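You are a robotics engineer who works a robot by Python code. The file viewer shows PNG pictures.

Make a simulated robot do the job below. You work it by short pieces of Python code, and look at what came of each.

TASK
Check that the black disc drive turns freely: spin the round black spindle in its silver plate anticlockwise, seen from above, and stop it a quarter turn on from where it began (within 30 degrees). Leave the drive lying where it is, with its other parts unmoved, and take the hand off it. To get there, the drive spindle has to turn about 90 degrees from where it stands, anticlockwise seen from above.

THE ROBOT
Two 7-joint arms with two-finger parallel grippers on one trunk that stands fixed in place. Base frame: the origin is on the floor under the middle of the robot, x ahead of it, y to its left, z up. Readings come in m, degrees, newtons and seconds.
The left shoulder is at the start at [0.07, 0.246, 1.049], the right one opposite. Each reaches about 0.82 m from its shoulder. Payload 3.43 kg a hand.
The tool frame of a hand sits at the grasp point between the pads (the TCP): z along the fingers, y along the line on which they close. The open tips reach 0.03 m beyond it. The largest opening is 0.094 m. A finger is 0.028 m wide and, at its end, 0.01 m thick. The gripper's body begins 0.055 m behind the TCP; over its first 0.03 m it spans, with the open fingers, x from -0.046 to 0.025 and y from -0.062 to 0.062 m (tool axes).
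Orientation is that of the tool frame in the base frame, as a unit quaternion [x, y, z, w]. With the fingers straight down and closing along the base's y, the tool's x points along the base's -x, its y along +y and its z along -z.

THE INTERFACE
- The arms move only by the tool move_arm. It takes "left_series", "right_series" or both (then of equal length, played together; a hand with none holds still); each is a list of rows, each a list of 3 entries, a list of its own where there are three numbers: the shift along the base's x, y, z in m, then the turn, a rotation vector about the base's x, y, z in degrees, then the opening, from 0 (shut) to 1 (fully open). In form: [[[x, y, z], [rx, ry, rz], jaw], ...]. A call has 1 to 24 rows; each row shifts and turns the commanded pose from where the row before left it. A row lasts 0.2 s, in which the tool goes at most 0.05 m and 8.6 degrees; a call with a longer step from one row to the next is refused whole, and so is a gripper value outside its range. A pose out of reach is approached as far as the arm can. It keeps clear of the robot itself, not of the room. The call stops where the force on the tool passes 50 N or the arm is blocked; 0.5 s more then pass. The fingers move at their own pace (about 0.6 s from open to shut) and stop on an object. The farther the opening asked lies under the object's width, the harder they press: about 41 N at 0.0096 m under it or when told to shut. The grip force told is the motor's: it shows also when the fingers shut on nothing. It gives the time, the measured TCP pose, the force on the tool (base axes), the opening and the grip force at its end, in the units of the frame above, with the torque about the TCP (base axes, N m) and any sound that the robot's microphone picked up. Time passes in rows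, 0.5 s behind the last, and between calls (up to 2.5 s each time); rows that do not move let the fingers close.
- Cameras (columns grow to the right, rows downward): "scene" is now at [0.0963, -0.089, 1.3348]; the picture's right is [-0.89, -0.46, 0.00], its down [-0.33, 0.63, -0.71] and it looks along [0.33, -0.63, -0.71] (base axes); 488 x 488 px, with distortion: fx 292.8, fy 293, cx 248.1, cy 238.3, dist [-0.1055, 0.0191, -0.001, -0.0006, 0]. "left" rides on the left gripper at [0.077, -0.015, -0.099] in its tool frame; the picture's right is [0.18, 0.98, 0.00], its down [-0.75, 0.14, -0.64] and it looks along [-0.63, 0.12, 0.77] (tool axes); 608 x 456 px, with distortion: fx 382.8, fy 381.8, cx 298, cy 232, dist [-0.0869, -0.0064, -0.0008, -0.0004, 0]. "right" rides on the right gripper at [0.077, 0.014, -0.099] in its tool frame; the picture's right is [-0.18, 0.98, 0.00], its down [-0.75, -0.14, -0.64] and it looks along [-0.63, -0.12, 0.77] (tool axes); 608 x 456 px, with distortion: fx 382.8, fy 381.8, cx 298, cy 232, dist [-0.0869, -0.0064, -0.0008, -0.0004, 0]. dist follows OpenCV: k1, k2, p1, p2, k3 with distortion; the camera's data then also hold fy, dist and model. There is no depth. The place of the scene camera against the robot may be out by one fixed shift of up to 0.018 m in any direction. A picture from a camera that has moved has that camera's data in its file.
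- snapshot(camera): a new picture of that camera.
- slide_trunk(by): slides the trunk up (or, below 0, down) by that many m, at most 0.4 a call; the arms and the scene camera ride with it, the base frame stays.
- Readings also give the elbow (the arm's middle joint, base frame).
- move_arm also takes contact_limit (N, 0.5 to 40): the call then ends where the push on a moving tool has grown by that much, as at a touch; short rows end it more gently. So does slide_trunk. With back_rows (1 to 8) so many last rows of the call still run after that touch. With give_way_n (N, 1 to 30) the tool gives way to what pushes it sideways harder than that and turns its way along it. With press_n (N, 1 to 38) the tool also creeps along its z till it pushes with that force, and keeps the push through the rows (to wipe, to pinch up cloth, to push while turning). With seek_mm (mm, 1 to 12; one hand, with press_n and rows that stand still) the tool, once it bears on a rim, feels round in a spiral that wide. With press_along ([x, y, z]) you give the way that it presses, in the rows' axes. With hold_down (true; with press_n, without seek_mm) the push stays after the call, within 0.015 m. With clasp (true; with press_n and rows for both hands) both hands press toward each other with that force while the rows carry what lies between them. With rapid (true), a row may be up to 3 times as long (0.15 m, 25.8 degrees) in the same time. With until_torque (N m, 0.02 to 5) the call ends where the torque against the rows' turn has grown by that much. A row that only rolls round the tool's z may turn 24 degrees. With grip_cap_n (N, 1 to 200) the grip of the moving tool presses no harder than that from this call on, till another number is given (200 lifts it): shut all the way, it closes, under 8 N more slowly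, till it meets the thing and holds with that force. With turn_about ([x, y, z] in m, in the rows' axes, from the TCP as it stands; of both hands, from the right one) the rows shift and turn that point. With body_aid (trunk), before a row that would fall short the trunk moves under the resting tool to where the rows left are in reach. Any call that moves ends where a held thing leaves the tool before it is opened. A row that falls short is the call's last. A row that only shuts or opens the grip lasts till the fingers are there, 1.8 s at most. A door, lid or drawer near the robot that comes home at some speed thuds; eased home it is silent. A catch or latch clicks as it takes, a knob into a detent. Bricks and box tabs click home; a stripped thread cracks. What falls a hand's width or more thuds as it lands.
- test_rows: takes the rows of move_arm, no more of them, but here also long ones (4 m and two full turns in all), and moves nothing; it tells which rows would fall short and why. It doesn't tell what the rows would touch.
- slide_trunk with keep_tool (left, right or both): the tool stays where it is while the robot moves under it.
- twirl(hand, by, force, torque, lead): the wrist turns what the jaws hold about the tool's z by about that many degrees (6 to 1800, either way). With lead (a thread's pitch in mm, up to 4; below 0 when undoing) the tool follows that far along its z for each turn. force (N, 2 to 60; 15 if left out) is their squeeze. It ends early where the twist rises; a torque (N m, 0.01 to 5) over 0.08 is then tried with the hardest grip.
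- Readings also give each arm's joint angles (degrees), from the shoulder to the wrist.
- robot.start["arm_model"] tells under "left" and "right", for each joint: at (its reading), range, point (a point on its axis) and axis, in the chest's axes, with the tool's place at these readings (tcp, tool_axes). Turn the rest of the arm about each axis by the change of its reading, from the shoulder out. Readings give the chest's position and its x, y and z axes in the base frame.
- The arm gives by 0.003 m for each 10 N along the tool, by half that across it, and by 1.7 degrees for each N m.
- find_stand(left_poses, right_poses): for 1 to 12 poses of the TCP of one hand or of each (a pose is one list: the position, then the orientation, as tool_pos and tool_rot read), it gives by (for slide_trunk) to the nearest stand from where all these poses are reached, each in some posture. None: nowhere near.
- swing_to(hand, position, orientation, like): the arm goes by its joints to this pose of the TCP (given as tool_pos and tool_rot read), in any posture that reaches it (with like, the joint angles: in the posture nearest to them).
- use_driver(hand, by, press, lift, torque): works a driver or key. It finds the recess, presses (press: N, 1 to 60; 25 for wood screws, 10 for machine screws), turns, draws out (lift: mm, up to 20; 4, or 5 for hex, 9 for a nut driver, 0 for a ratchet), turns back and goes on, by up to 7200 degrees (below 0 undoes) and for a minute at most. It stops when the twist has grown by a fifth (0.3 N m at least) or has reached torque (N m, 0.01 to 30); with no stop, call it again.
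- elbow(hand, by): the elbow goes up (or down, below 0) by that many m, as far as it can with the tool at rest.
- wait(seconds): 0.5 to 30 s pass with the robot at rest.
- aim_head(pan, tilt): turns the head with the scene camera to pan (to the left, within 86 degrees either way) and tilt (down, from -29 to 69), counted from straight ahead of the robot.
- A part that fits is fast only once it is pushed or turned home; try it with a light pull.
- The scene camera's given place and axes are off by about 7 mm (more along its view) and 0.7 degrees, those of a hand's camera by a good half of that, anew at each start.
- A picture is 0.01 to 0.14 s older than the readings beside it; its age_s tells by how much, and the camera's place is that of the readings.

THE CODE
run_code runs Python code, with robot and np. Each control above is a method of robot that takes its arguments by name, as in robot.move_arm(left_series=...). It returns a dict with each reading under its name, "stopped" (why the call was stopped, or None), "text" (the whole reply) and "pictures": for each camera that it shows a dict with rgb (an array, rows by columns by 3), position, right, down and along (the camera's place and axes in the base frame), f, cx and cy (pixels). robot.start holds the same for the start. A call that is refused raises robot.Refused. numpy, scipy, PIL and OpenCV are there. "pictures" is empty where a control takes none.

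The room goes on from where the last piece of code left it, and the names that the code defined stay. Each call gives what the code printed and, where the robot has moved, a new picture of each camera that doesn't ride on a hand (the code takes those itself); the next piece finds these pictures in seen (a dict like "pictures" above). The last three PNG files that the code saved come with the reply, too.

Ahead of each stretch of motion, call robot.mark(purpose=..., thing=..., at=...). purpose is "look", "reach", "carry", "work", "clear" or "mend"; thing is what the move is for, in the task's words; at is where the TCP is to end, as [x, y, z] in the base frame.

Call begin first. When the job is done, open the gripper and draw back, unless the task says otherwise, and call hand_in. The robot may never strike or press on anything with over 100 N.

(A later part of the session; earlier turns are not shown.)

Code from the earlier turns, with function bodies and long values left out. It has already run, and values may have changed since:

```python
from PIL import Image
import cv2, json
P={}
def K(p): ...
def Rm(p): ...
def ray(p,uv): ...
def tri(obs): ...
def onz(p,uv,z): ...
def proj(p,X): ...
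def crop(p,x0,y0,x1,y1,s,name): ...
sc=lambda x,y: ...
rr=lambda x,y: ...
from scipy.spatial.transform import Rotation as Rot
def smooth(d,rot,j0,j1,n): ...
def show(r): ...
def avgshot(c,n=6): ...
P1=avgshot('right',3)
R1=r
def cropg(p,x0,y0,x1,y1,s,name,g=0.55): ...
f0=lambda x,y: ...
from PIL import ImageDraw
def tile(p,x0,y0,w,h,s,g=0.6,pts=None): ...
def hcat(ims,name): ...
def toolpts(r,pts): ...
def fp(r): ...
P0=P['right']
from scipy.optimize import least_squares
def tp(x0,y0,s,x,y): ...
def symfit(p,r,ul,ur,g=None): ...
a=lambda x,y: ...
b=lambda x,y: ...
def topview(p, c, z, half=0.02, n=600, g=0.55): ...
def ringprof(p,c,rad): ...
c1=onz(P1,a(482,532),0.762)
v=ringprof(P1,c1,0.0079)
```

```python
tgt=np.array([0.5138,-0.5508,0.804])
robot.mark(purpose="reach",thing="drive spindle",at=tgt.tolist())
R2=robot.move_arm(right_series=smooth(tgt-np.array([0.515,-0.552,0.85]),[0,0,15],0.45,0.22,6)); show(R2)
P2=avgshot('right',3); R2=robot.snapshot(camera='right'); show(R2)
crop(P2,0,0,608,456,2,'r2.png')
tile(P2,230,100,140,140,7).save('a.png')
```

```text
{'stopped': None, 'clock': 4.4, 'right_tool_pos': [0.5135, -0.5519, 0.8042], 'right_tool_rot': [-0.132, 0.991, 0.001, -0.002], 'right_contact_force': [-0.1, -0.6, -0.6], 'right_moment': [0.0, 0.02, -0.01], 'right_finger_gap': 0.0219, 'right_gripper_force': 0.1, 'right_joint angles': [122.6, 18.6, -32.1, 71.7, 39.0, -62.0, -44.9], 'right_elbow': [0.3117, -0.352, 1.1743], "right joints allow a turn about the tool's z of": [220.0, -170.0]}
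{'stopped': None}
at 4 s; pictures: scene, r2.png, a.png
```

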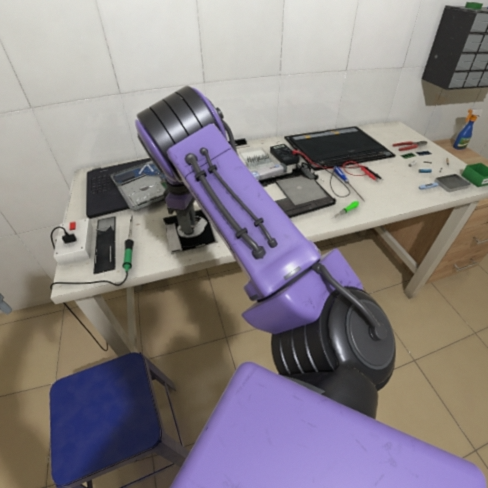

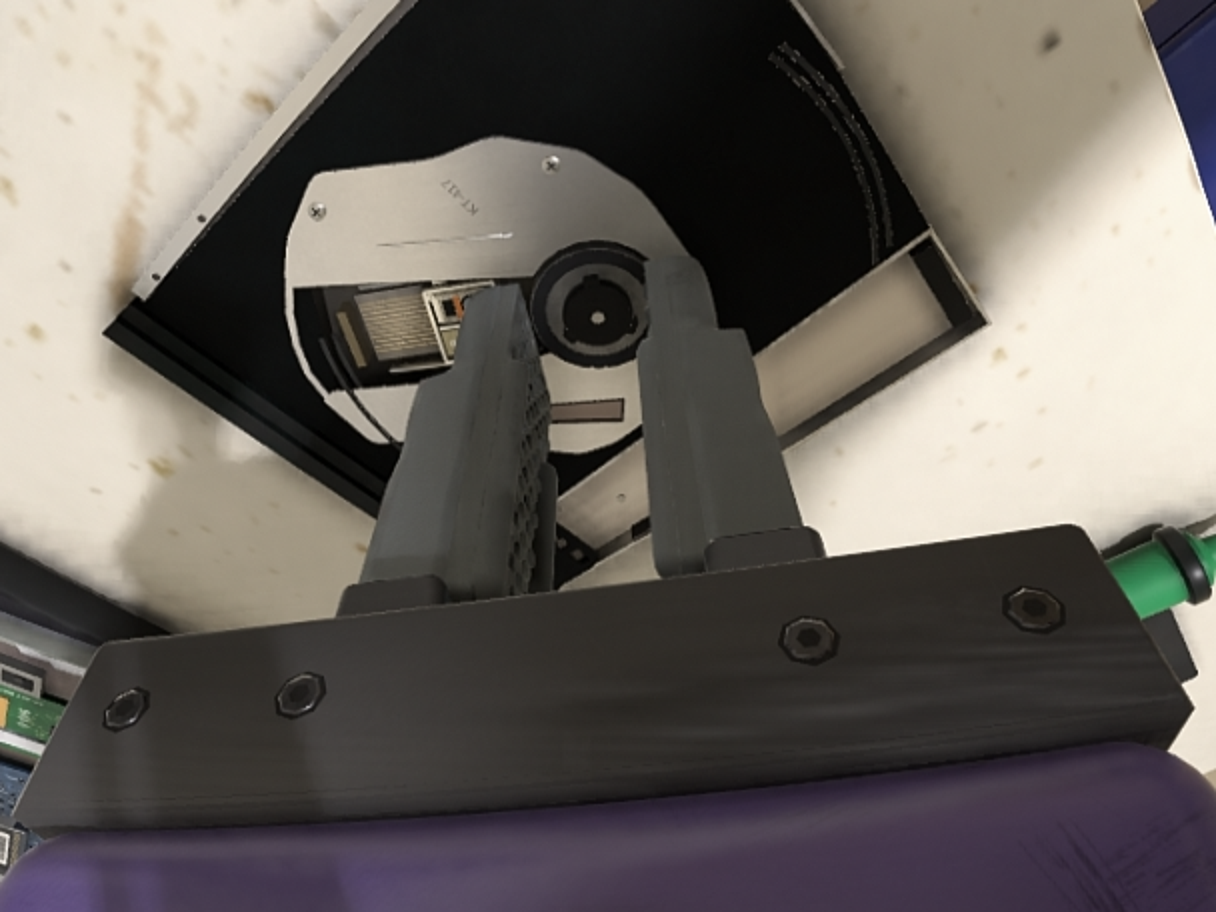

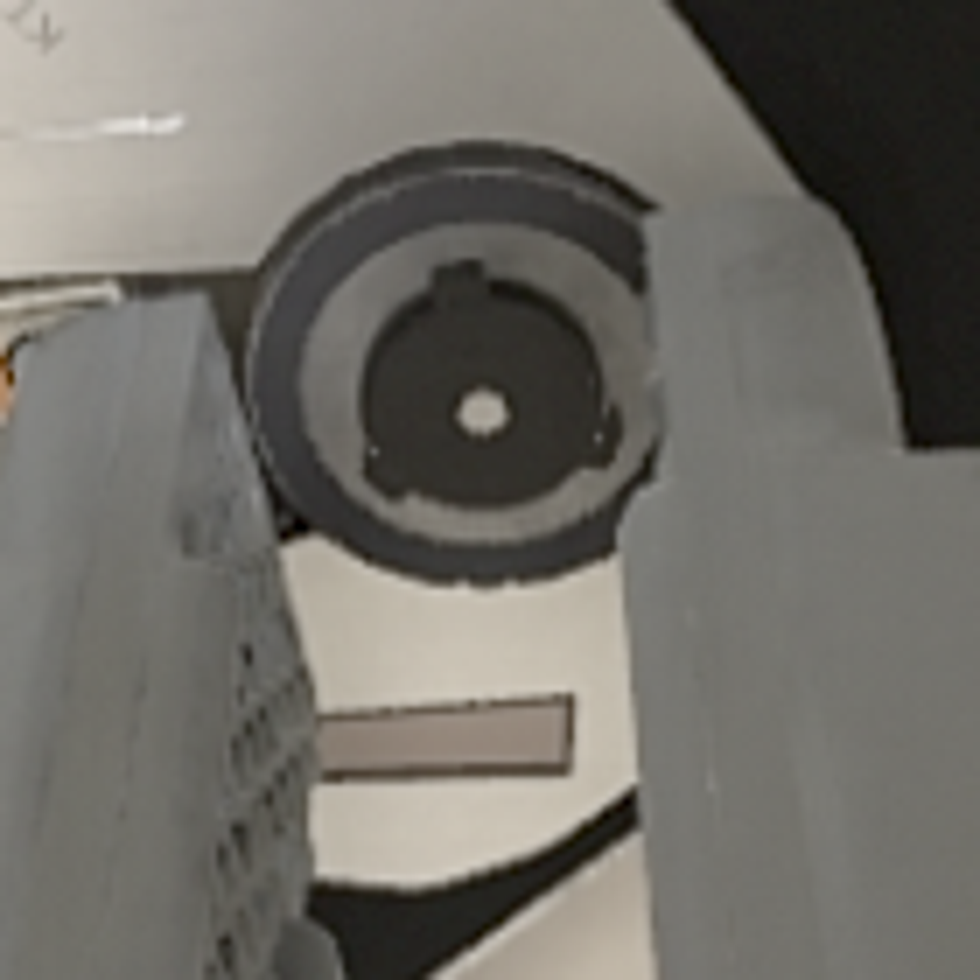

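```python
R2={'right_tool_pos': [0.5135, -0.5519, 0.8042], 'right_tool_rot': [-0.132, 0.991, 0.001, -0.002],'right_finger_gap':0.0219}
c=lambda x,y:tp(230,100,7,x,y)
def intool(r,X): return Rot.from_quat(r['right_tool_rot']).inv().apply(np.array(X)-r['right_tool_pos'])
for p,r_ in [(P0,robot.start),(P1,R1),(P2,R2)]: print('cam in tool',intool(r_,p['position']))
for n,o in [('pin',[(P0,b(478,541)),(P1,a(482,535)),(P2,c(482,412))]),('ring',[(P0,b(489,508)),(P1,a(483,505)),(P2,c(481,386))]),
  ('s1',[(P0,f0(377,417)),(P1,rr(538,104)),(P2,rr(551,163))]),('s2',[(P0,f0(166,513)),(P1,rr(373,190)),(P2,rr(317,211))]),
  ('lab2',[(P0,f0(551,648)),(P1,rr(651,311)),(P2,c(571,773))]),('car',[(P0,f0(295,561)),(P1,rr(467,235)),(P2,rr(424,290))])]:
    x,e=tri(o); x2,e2=tri(o[1:]); print(n,x.round(4),np.round(e,4),x2.round(4),np.round(e2,4),(intool(R2,onz(*o[2],x[2]))*1000).round(1))
for dg in [0,0.001,0.0015,0.002]:
    print(symfit(P2,R2,c(205,293),c(645,214),0.0219+dg))
for z in [0.033,0.035]:
  print([(intool(R2,onz(P2,u,0.8042-z))*1000).round(1) for u in [c(205,293),c(645,214),c(315,690)]])
```

```text
cam in tool [ 0.0762  0.0146 -0.0992]
cam in tool [ 0.07747044  0.01475694 -0.09902956]
cam in tool [ 0.0773741   0.01543426 -0.0982758 ]
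pin [ 0.5123 -0.551   0.7623] [0.0005 0.0005 0.0001] [ 0.5135 -0.5509  0.7602] [0.0001 0.0001] [ 0.6  1.  41.9]
ring [ 0.5125 -0.551   0.759 ] [0.0003 0.0004 0.0001] [ 0.5136 -0.5509  0.7567] [0.0001 0.0001] [ 0.6  1.  45.2]
s1 [ 0.4825 -0.5617  0.7587] [0.0004 0.0006 0.0003] [ 0.484  -0.562   0.7534] [0.0003 0.0003] [32.4 -1.8 45.6]
s2 [ 0.4944 -0.6071  0.7598] [0.0006 0.0004 0.0002] [ 0.4952 -0.6076  0.7576] [0.0001 0.0001] [ 32.7 -48.2  44.4]
lab2 [ 0.5414 -0.543   0.7585] [0.001  0.0011 0.0002] [ 0.5447 -0.5425  0.754 ] [0.0003 0.0003] [-29.3   1.4  45.6]
car [ 0.512  -0.5878  0.7562] [0.0003 0.0003 0.0001] [ 0.5131 -0.5881  0.754 ] [0. 0.] [ 10.7 -34.3  48. ]
(array([20.54,  1.84, 22.28]), array([-0.03, -0.16,  0.03,  0.16]))
(array([17.94,  1.22, 27.78]), array([-0.03, -0.16,  0.03,  0.16]))
(array([16.64,  0.91, 30.54]), array([-0.03, -0.16,  0.03,  0.16]))
(array([15.35,  0.59, 33.29]), array([-0.03, -0.16,  0.03,  0.16]))
[array([ 15.4, -11.3,  33. ]), array([15.5, 12.6, 33.1]), array([-11. , -11.3,  32.9])]
[array([ 14.5, -11.7,  35. ]), array([14.6, 12.5, 35.1]), array([-12.3, -11.7,  34.9])]
at 4 s; pictures: none, as the robot has not moved
```

```python
robot.mark(purpose="reach",thing="drive spindle",at=[0.5146,-0.5511,0.793])
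rows=[[[0.0005,0.0004,-0.003],[0,0,0],0.22],[[0.0004,0.0003,-0.003],[0,0,0],0.22],[[0.0002,0.0001,-0.002],[0,0,0],0.22]]+[[[0,0,-0.0006],[0,0,0],0.22]]*15
R3=robot.move_arm(right_series=rows,contact_limit=2.5); show(R3)
P3=avgshot('right',3)
tile(P3,230,100,140,140,7).save('a.png')
```

```text
{'stopped': "stopped in row 16 (right hand): the force on the tool changed by as much as was asked; the commanded pose now lies on the row's line, as far along as the tool got", 'clock': 8.2, 'right_tool_pos': [0.5149, -0.5497, 0.7908], 'right_tool_rot': [-0.133, 0.991, 0.0, -0.002], 'right_contact_force': [-0.3, -0.6, 1.5], 'right_moment': [0.0, 0.0, 0.01], 'right_finger_gap': 0.0218, 'right_gripper_force': 0.1, 'right_joint angles': [120.8, 19.0, -31.2, 70.9, 38.8, -60.8, -45.0], 'right_elbow': [0.3152, -0.3544, 1.1658], "right joints allow a turn about the tool's z of": [220.0, -170.0]}
at 8 s; pictures: scene, a.png
```

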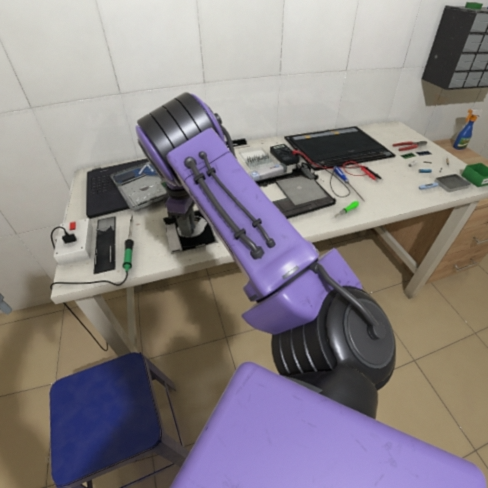

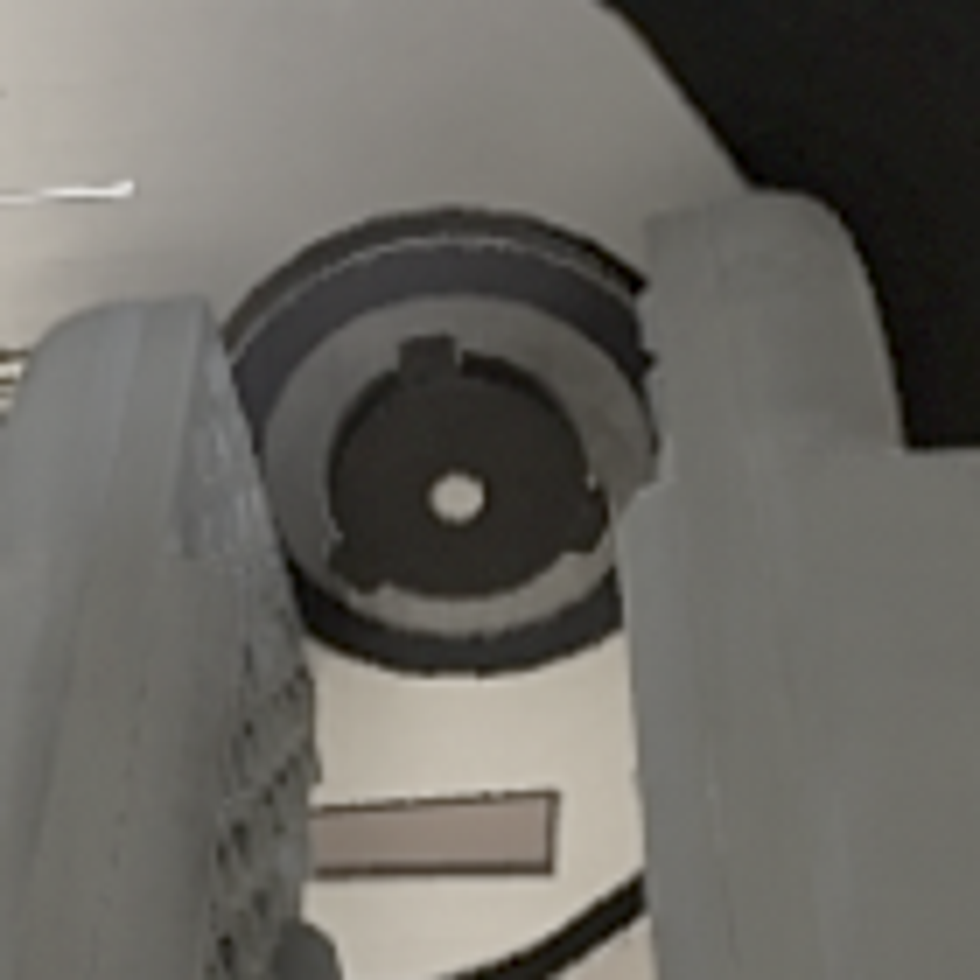

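```python
print('ring in tool',(intool(R3,onz(P3,c(458,465),0.7908-0.034))*1000).round(1),[(intool(R3,onz(P3,u,0.7908-0.034))*1000).round(1) for u in [c(205,296),c(645,215),c(315,690)]])
robot.mark(purpose="reach",thing="drive spindle",at=[0.5149,-0.55,0.7915])
R4=robot.move_arm(right_series=[[[0,-0.0003,0.0008],[0,0,0],0.22],[[0,0,0],[0,0,0],0.0],[[0,0,0],[0,0,0],0.0],[[0,0,0],[0,0,0],0.0]],grip_cap_n=10); print(R4['text'])
P4=avgshot('right',3)
tile(P4,230,100,140,140,7).save('a.png')
```

```text
ring in tool [ 0.8 -0.9 34. ] [array([ 13.8, -12.5,  34. ]), array([14. , 11.9, 34.1]), array([-12.9, -12.4,  33.9])]
clock: 9.6
left_tool_pos: [0.521, -0.0597, 0.99]
left_tool_rot: [0.0, 1.0, 0.0, 0.0]
left_contact_force: [-0.2, -0.3, -0.7]
left_mean force: [-0.1, -0.31, -0.06]
left_moment: [0.01, -0.04, 0.0]
left_finger_gap: 0.0941
left_gripper_force: 0.0
left_joint angles: [118.8, -0.9, 71.0, 64.0, 90.9, 105.3, -154.2]
left_elbow: [0.3299, 0.2149, 1.1856]
right_tool_pos: [0.5144, -0.5501, 0.7908]
right_tool_rot: [-0.133, 0.991, 0.0, -0.002]
right_contact_force: [-0.6, 0.4, 0.8]
right_mean force: [-0.86, 1.02, 0.47]
right_moment: [-0.01, 0.04, -0.02]
right_finger_gap: 0.014
right_gripper_force: 11.3
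right_joint angles: [120.9, 19.0, -31.2, 71.0, 38.8, -60.7, -45.2]
right_elbow: [0.3152, -0.3544, 1.1658]
right joints allow a turn about the tool's z of: [220.0, -170.0]
trunk travel left (down, up): [-0.63, 0.21]
chest position: [-0.0015, -0.0004, 1.0497]
chest axes: [[1.0, 0.0, -0.0001], [0.0, 1.0, 0.0], [0.0001, 0.0, 1.0]]
head pan, tilt: [-62.6, 44.8]
at 10 s; pictures: scene, a.png
```

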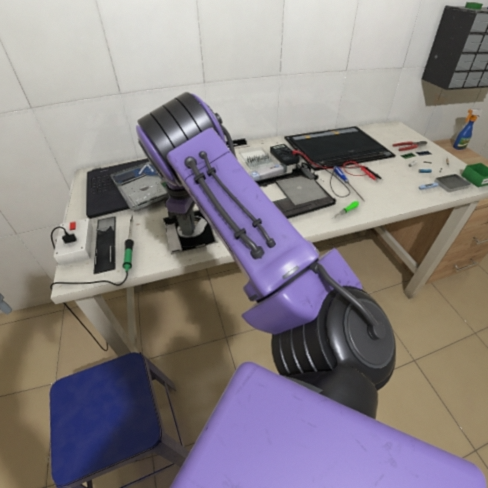

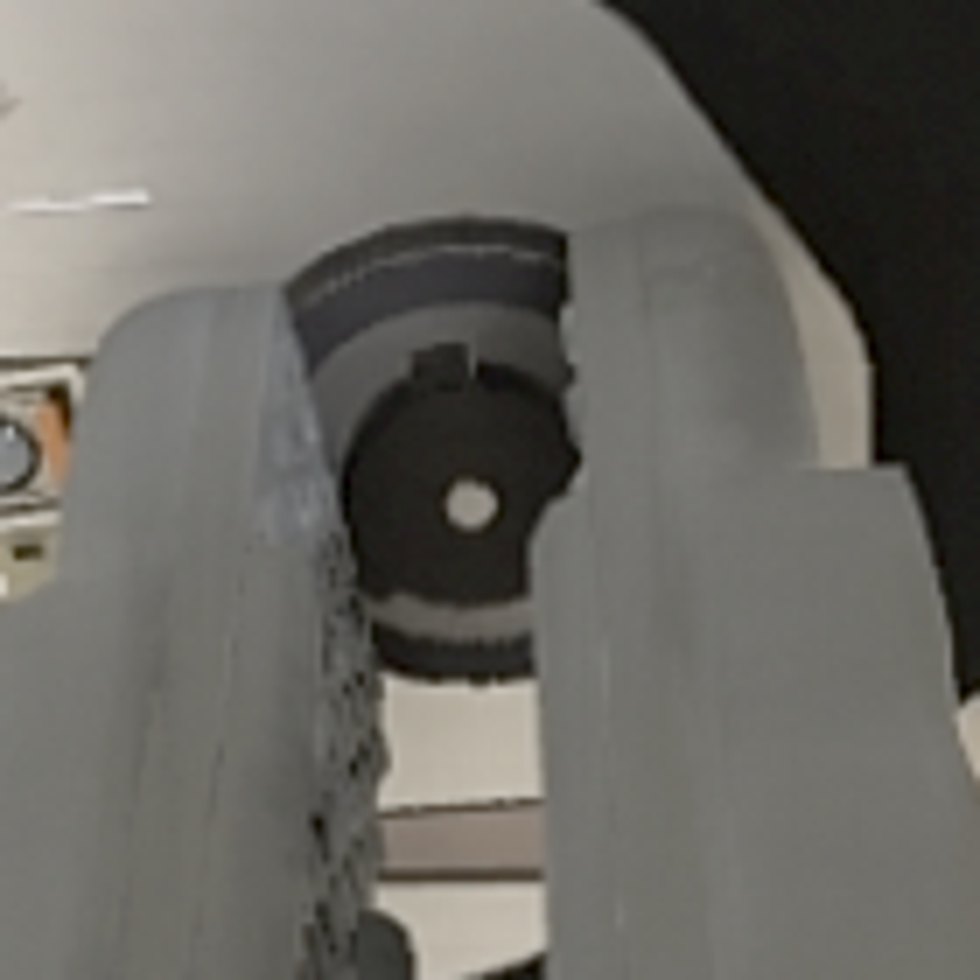

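```python
robot.mark(purpose="work",thing="drive spindle",at=R4['right_tool_pos'])
R5=robot.move_arm(right_series=smooth([0,0,0],[0,0,90],0,0,16),until_torque=0.2); show(R5); print([l for l in R5['text'].split('\n') if 'sound' in l.lower() or 'heard' in l.lower()])
P5=avgshot('right',3)
crop(P5,0,0,608,456,2,'r5.png')
tile(P5,230,100,140,140,7).save('a.png')
hcat([topview(P4,c1,0.757,half=0.1,g=0.8),topview(P5,c1,0.757,half=0.1,g=0.8)],'b.png')
```

```text
{'stopped': None, 'clock': 13.7, 'right_tool_pos': [0.5147, -0.5508, 0.7914], 'right_tool_rot': [0.793, -0.609, -0.002, -0.002], 'right_contact_force': [-0.6, -0.1, -0.7], 'right_moment': [0.03, -0.03, 0.02], 'right_finger_gap': 0.014, 'right_gripper_force': 11.4, 'right_joint angles': [126.8, 30.7, -17.5, 71.0, 12.3, -58.5, -122.0], 'right_elbow': [0.2836, -0.4021, 1.1743], "right joints allow a turn about the tool's z of": [310.0, -80.0]}
[]
at 14 s; pictures: scene, r5.png, a.png, b.png
```

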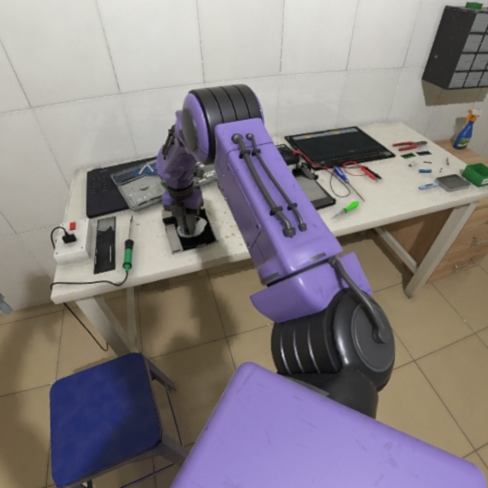

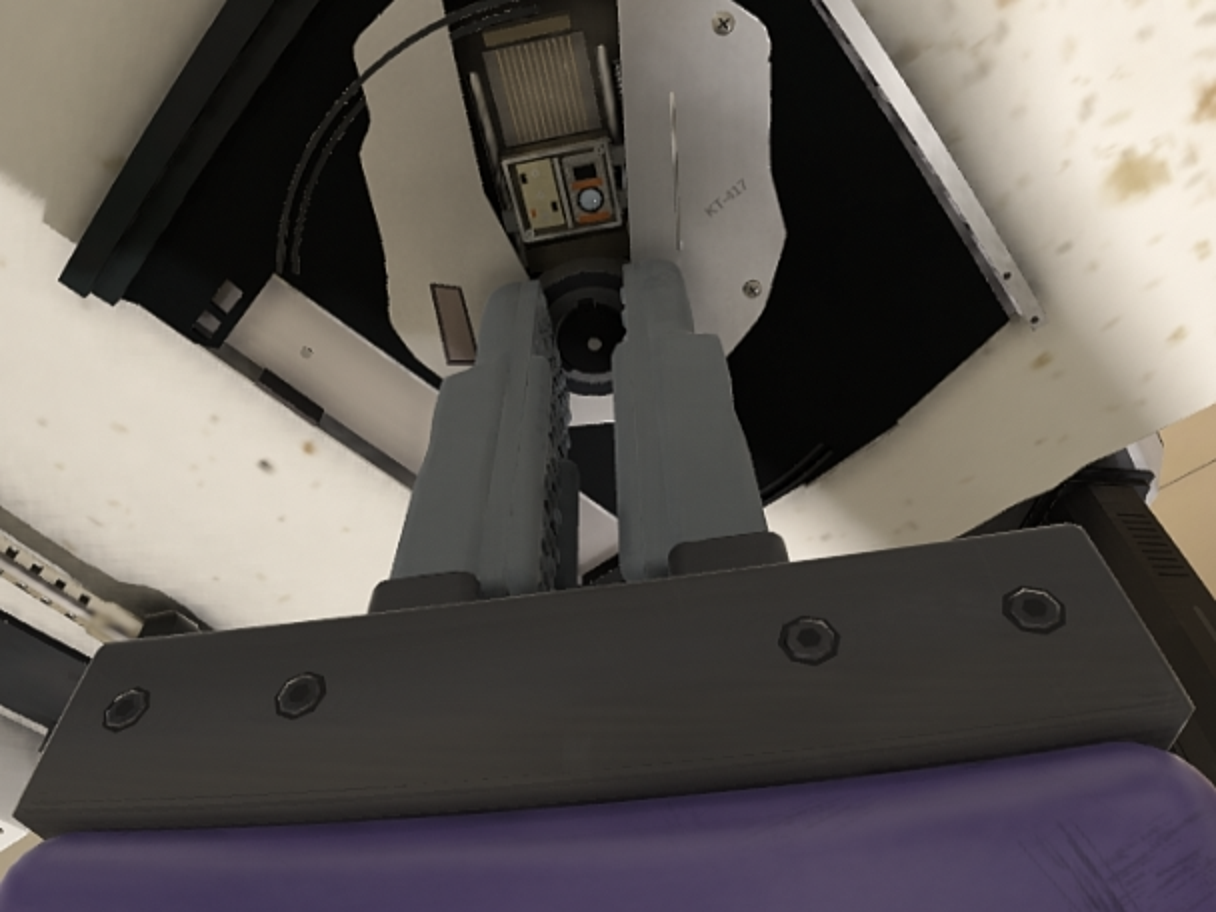

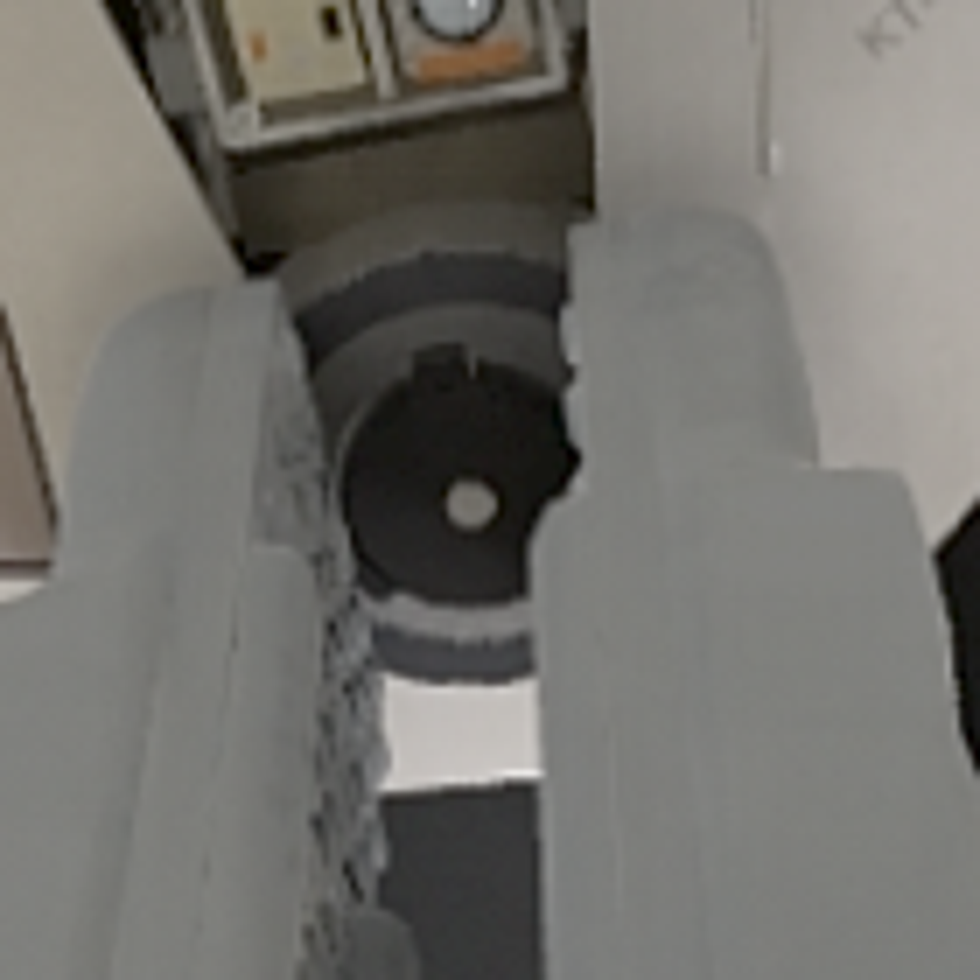

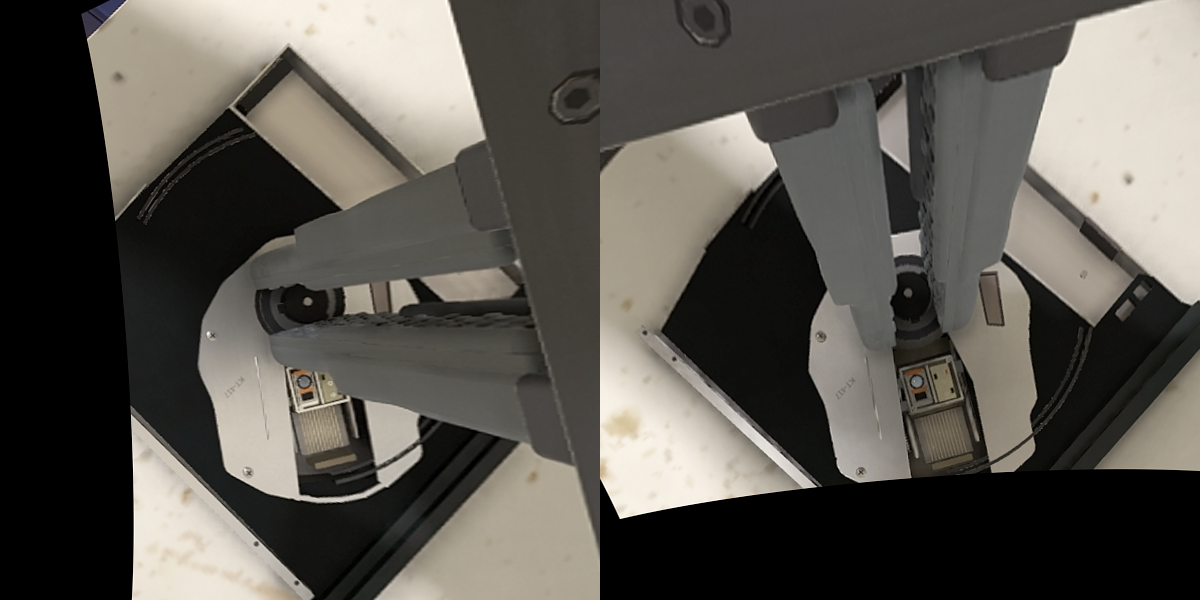

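```python
robot.mark(purpose="clear",thing="drive spindle",at=[0.5147,-0.5508,0.9114])
up=smooth([0,0,0.12],[0,0,0],0.26,1.0,8)
for k,j in enumerate([0.26,0.26,0.35,0.55,0.75,0.9,1,1]): up[k][2]=j
R6=robot.move_arm(right_series=[[[0,0,0],[0,0,0],0.26]]+up); show(R6)
P6=avgshot('right',3)
u=proj(P6,[0.5147,-0.5508,0.761])[0]; print(u)
crop(P6,0,0,608,456,2,'r6.png')
hcat([topview(P1,c1,0.761),topview(P6,[0.5147,-0.5508],0.761)],'a.png')
hcat([topview(P1,c1,0.757,half=0.13,g=0.8),topview(P6,c1,0.757,half=0.13,g=0.8)],'b.png')
```

```text
{'stopped': None, 'clock': 16.3, 'right_tool_pos': [0.5161, -0.5491, 0.9127], 'right_tool_rot': [0.794, -0.608, 0.001, -0.001], 'right_contact_force': [0.4, 0.9, -0.5], 'right_moment': [-0.01, 0.0, 0.01], 'right_finger_gap': 0.0939, 'right_gripper_force': 0.1, 'right_joint angles': [141.0, 26.6, -22.4, 71.7, 15.5, -73.7, -116.1], 'right_elbow': [0.2499, -0.3857, 1.2306], "right joints allow a turn about the tool's z of": [310.0, -90.0]}
[299.97919168  75.79843131]
at 16 s; pictures: scene, r6.png, a.png, b.png
```

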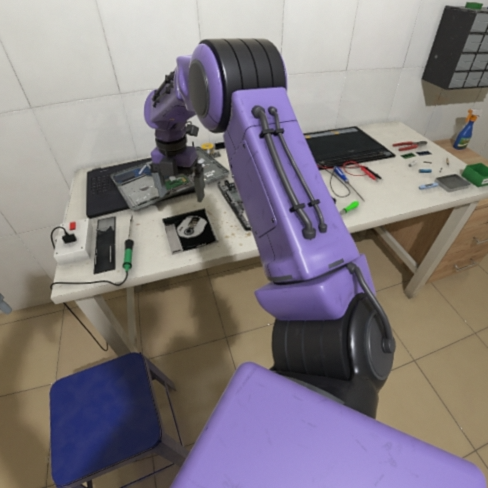

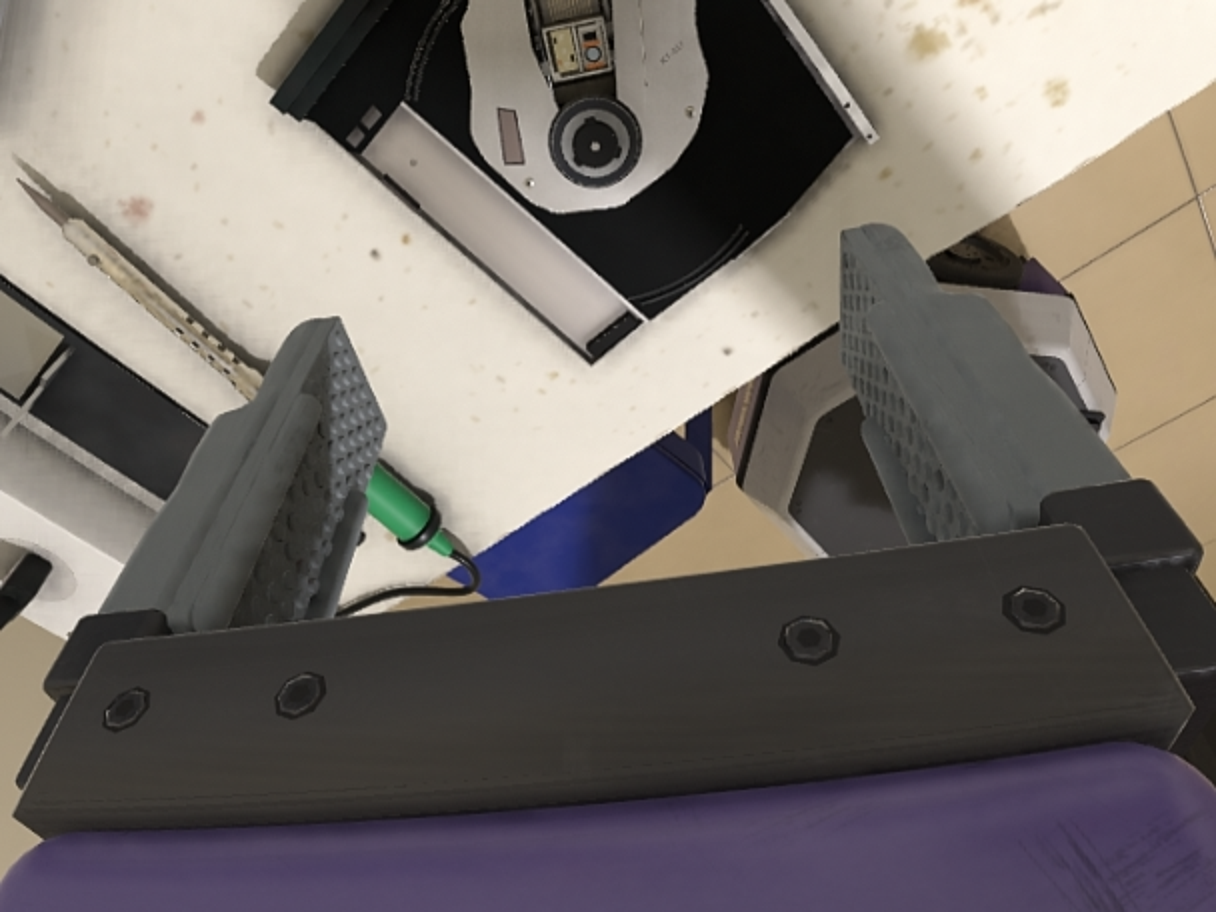

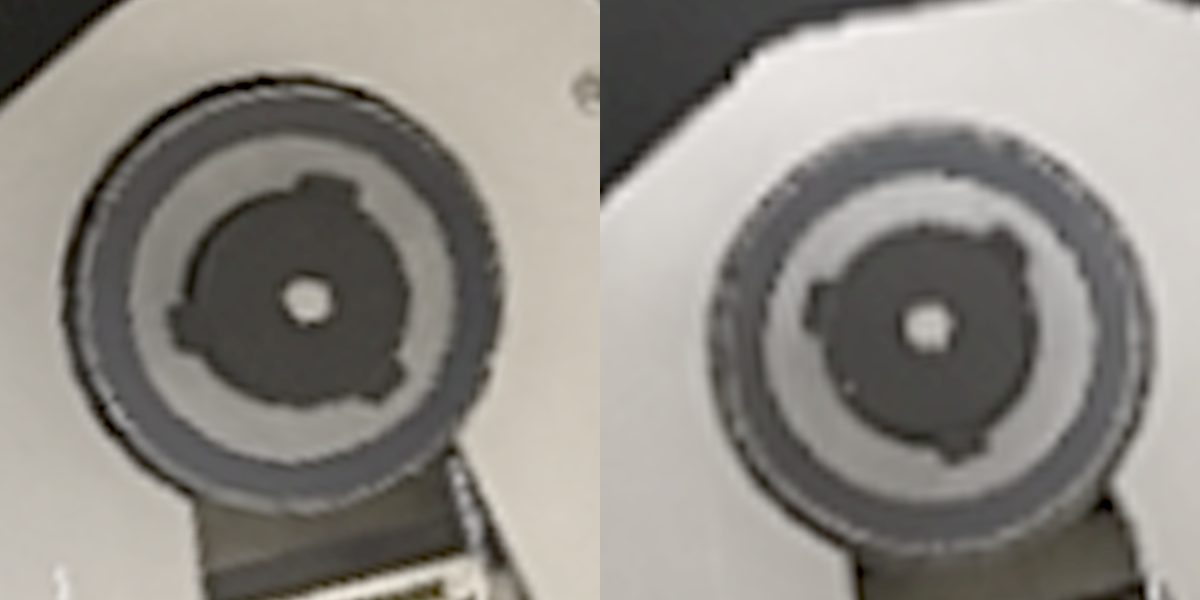

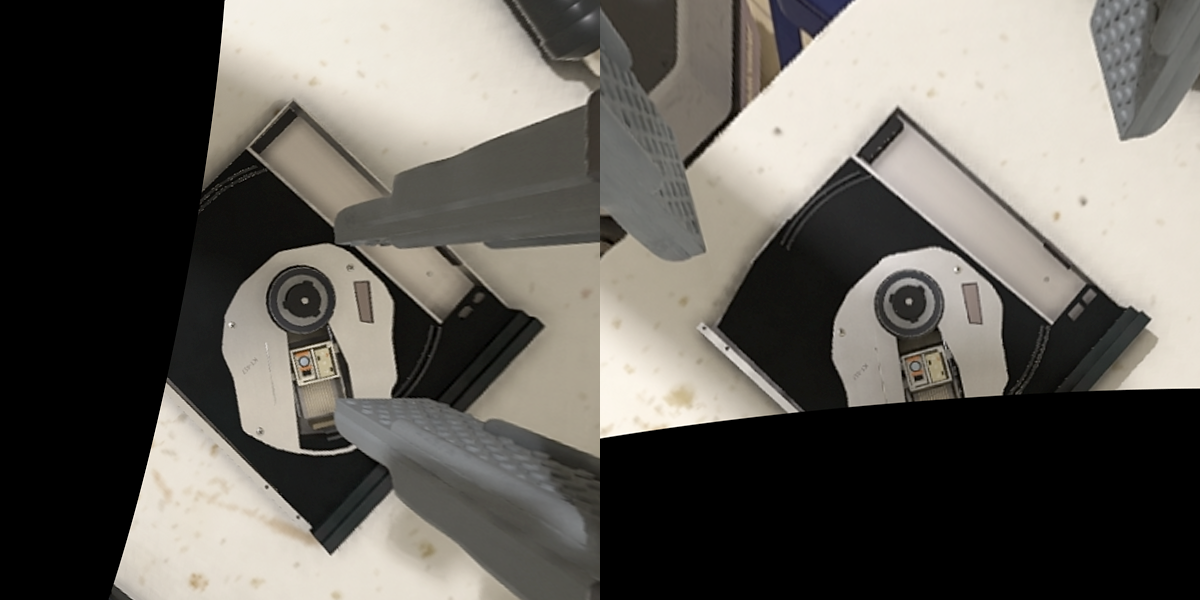

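```python
for n,p,s1,s3,ln in [('before',P1,rr(538,104),rr(668,280),rr(506,237)),('after',P6,rr(690,112),rr(532,183),rr(592,54))]:
    A,B,L=[onz(p,u,0.757) for u in (s1,s3,ln)]; d=B-A
    print(n,'drive angle',np.degrees(np.arctan2(d[1],d[0])).round(1),'mid',((A+B)/2).round(4),'lens dist',np.linalg.norm(L-(A+B)/2).round(4))
S=avgshot('scene',3)
hcat([tile(P['scene'],150,195,80,70,7,g=1),tile(S,150,195,80,70,7,g=1)],'a.png')
```

```text
before drive angle 25.4 mid [ 0.5088 -0.549   0.757 ] lens dist 0.0288
after drive angle 28.8 mid [ 0.5119 -0.5511  0.757 ] lens dist 0.0293
at 16 s; pictures: a.png
```

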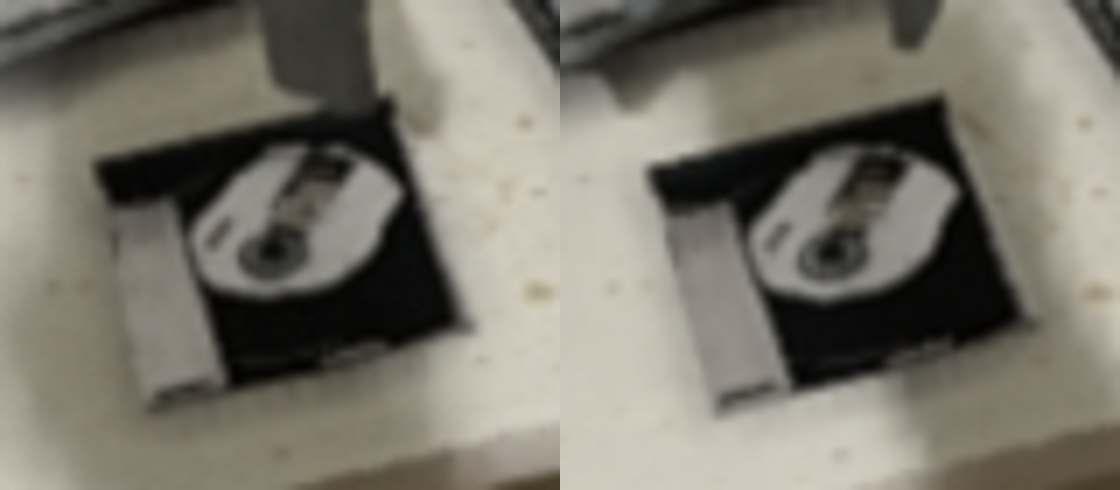

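Request:
hand_in()

```text
Handed in.
```

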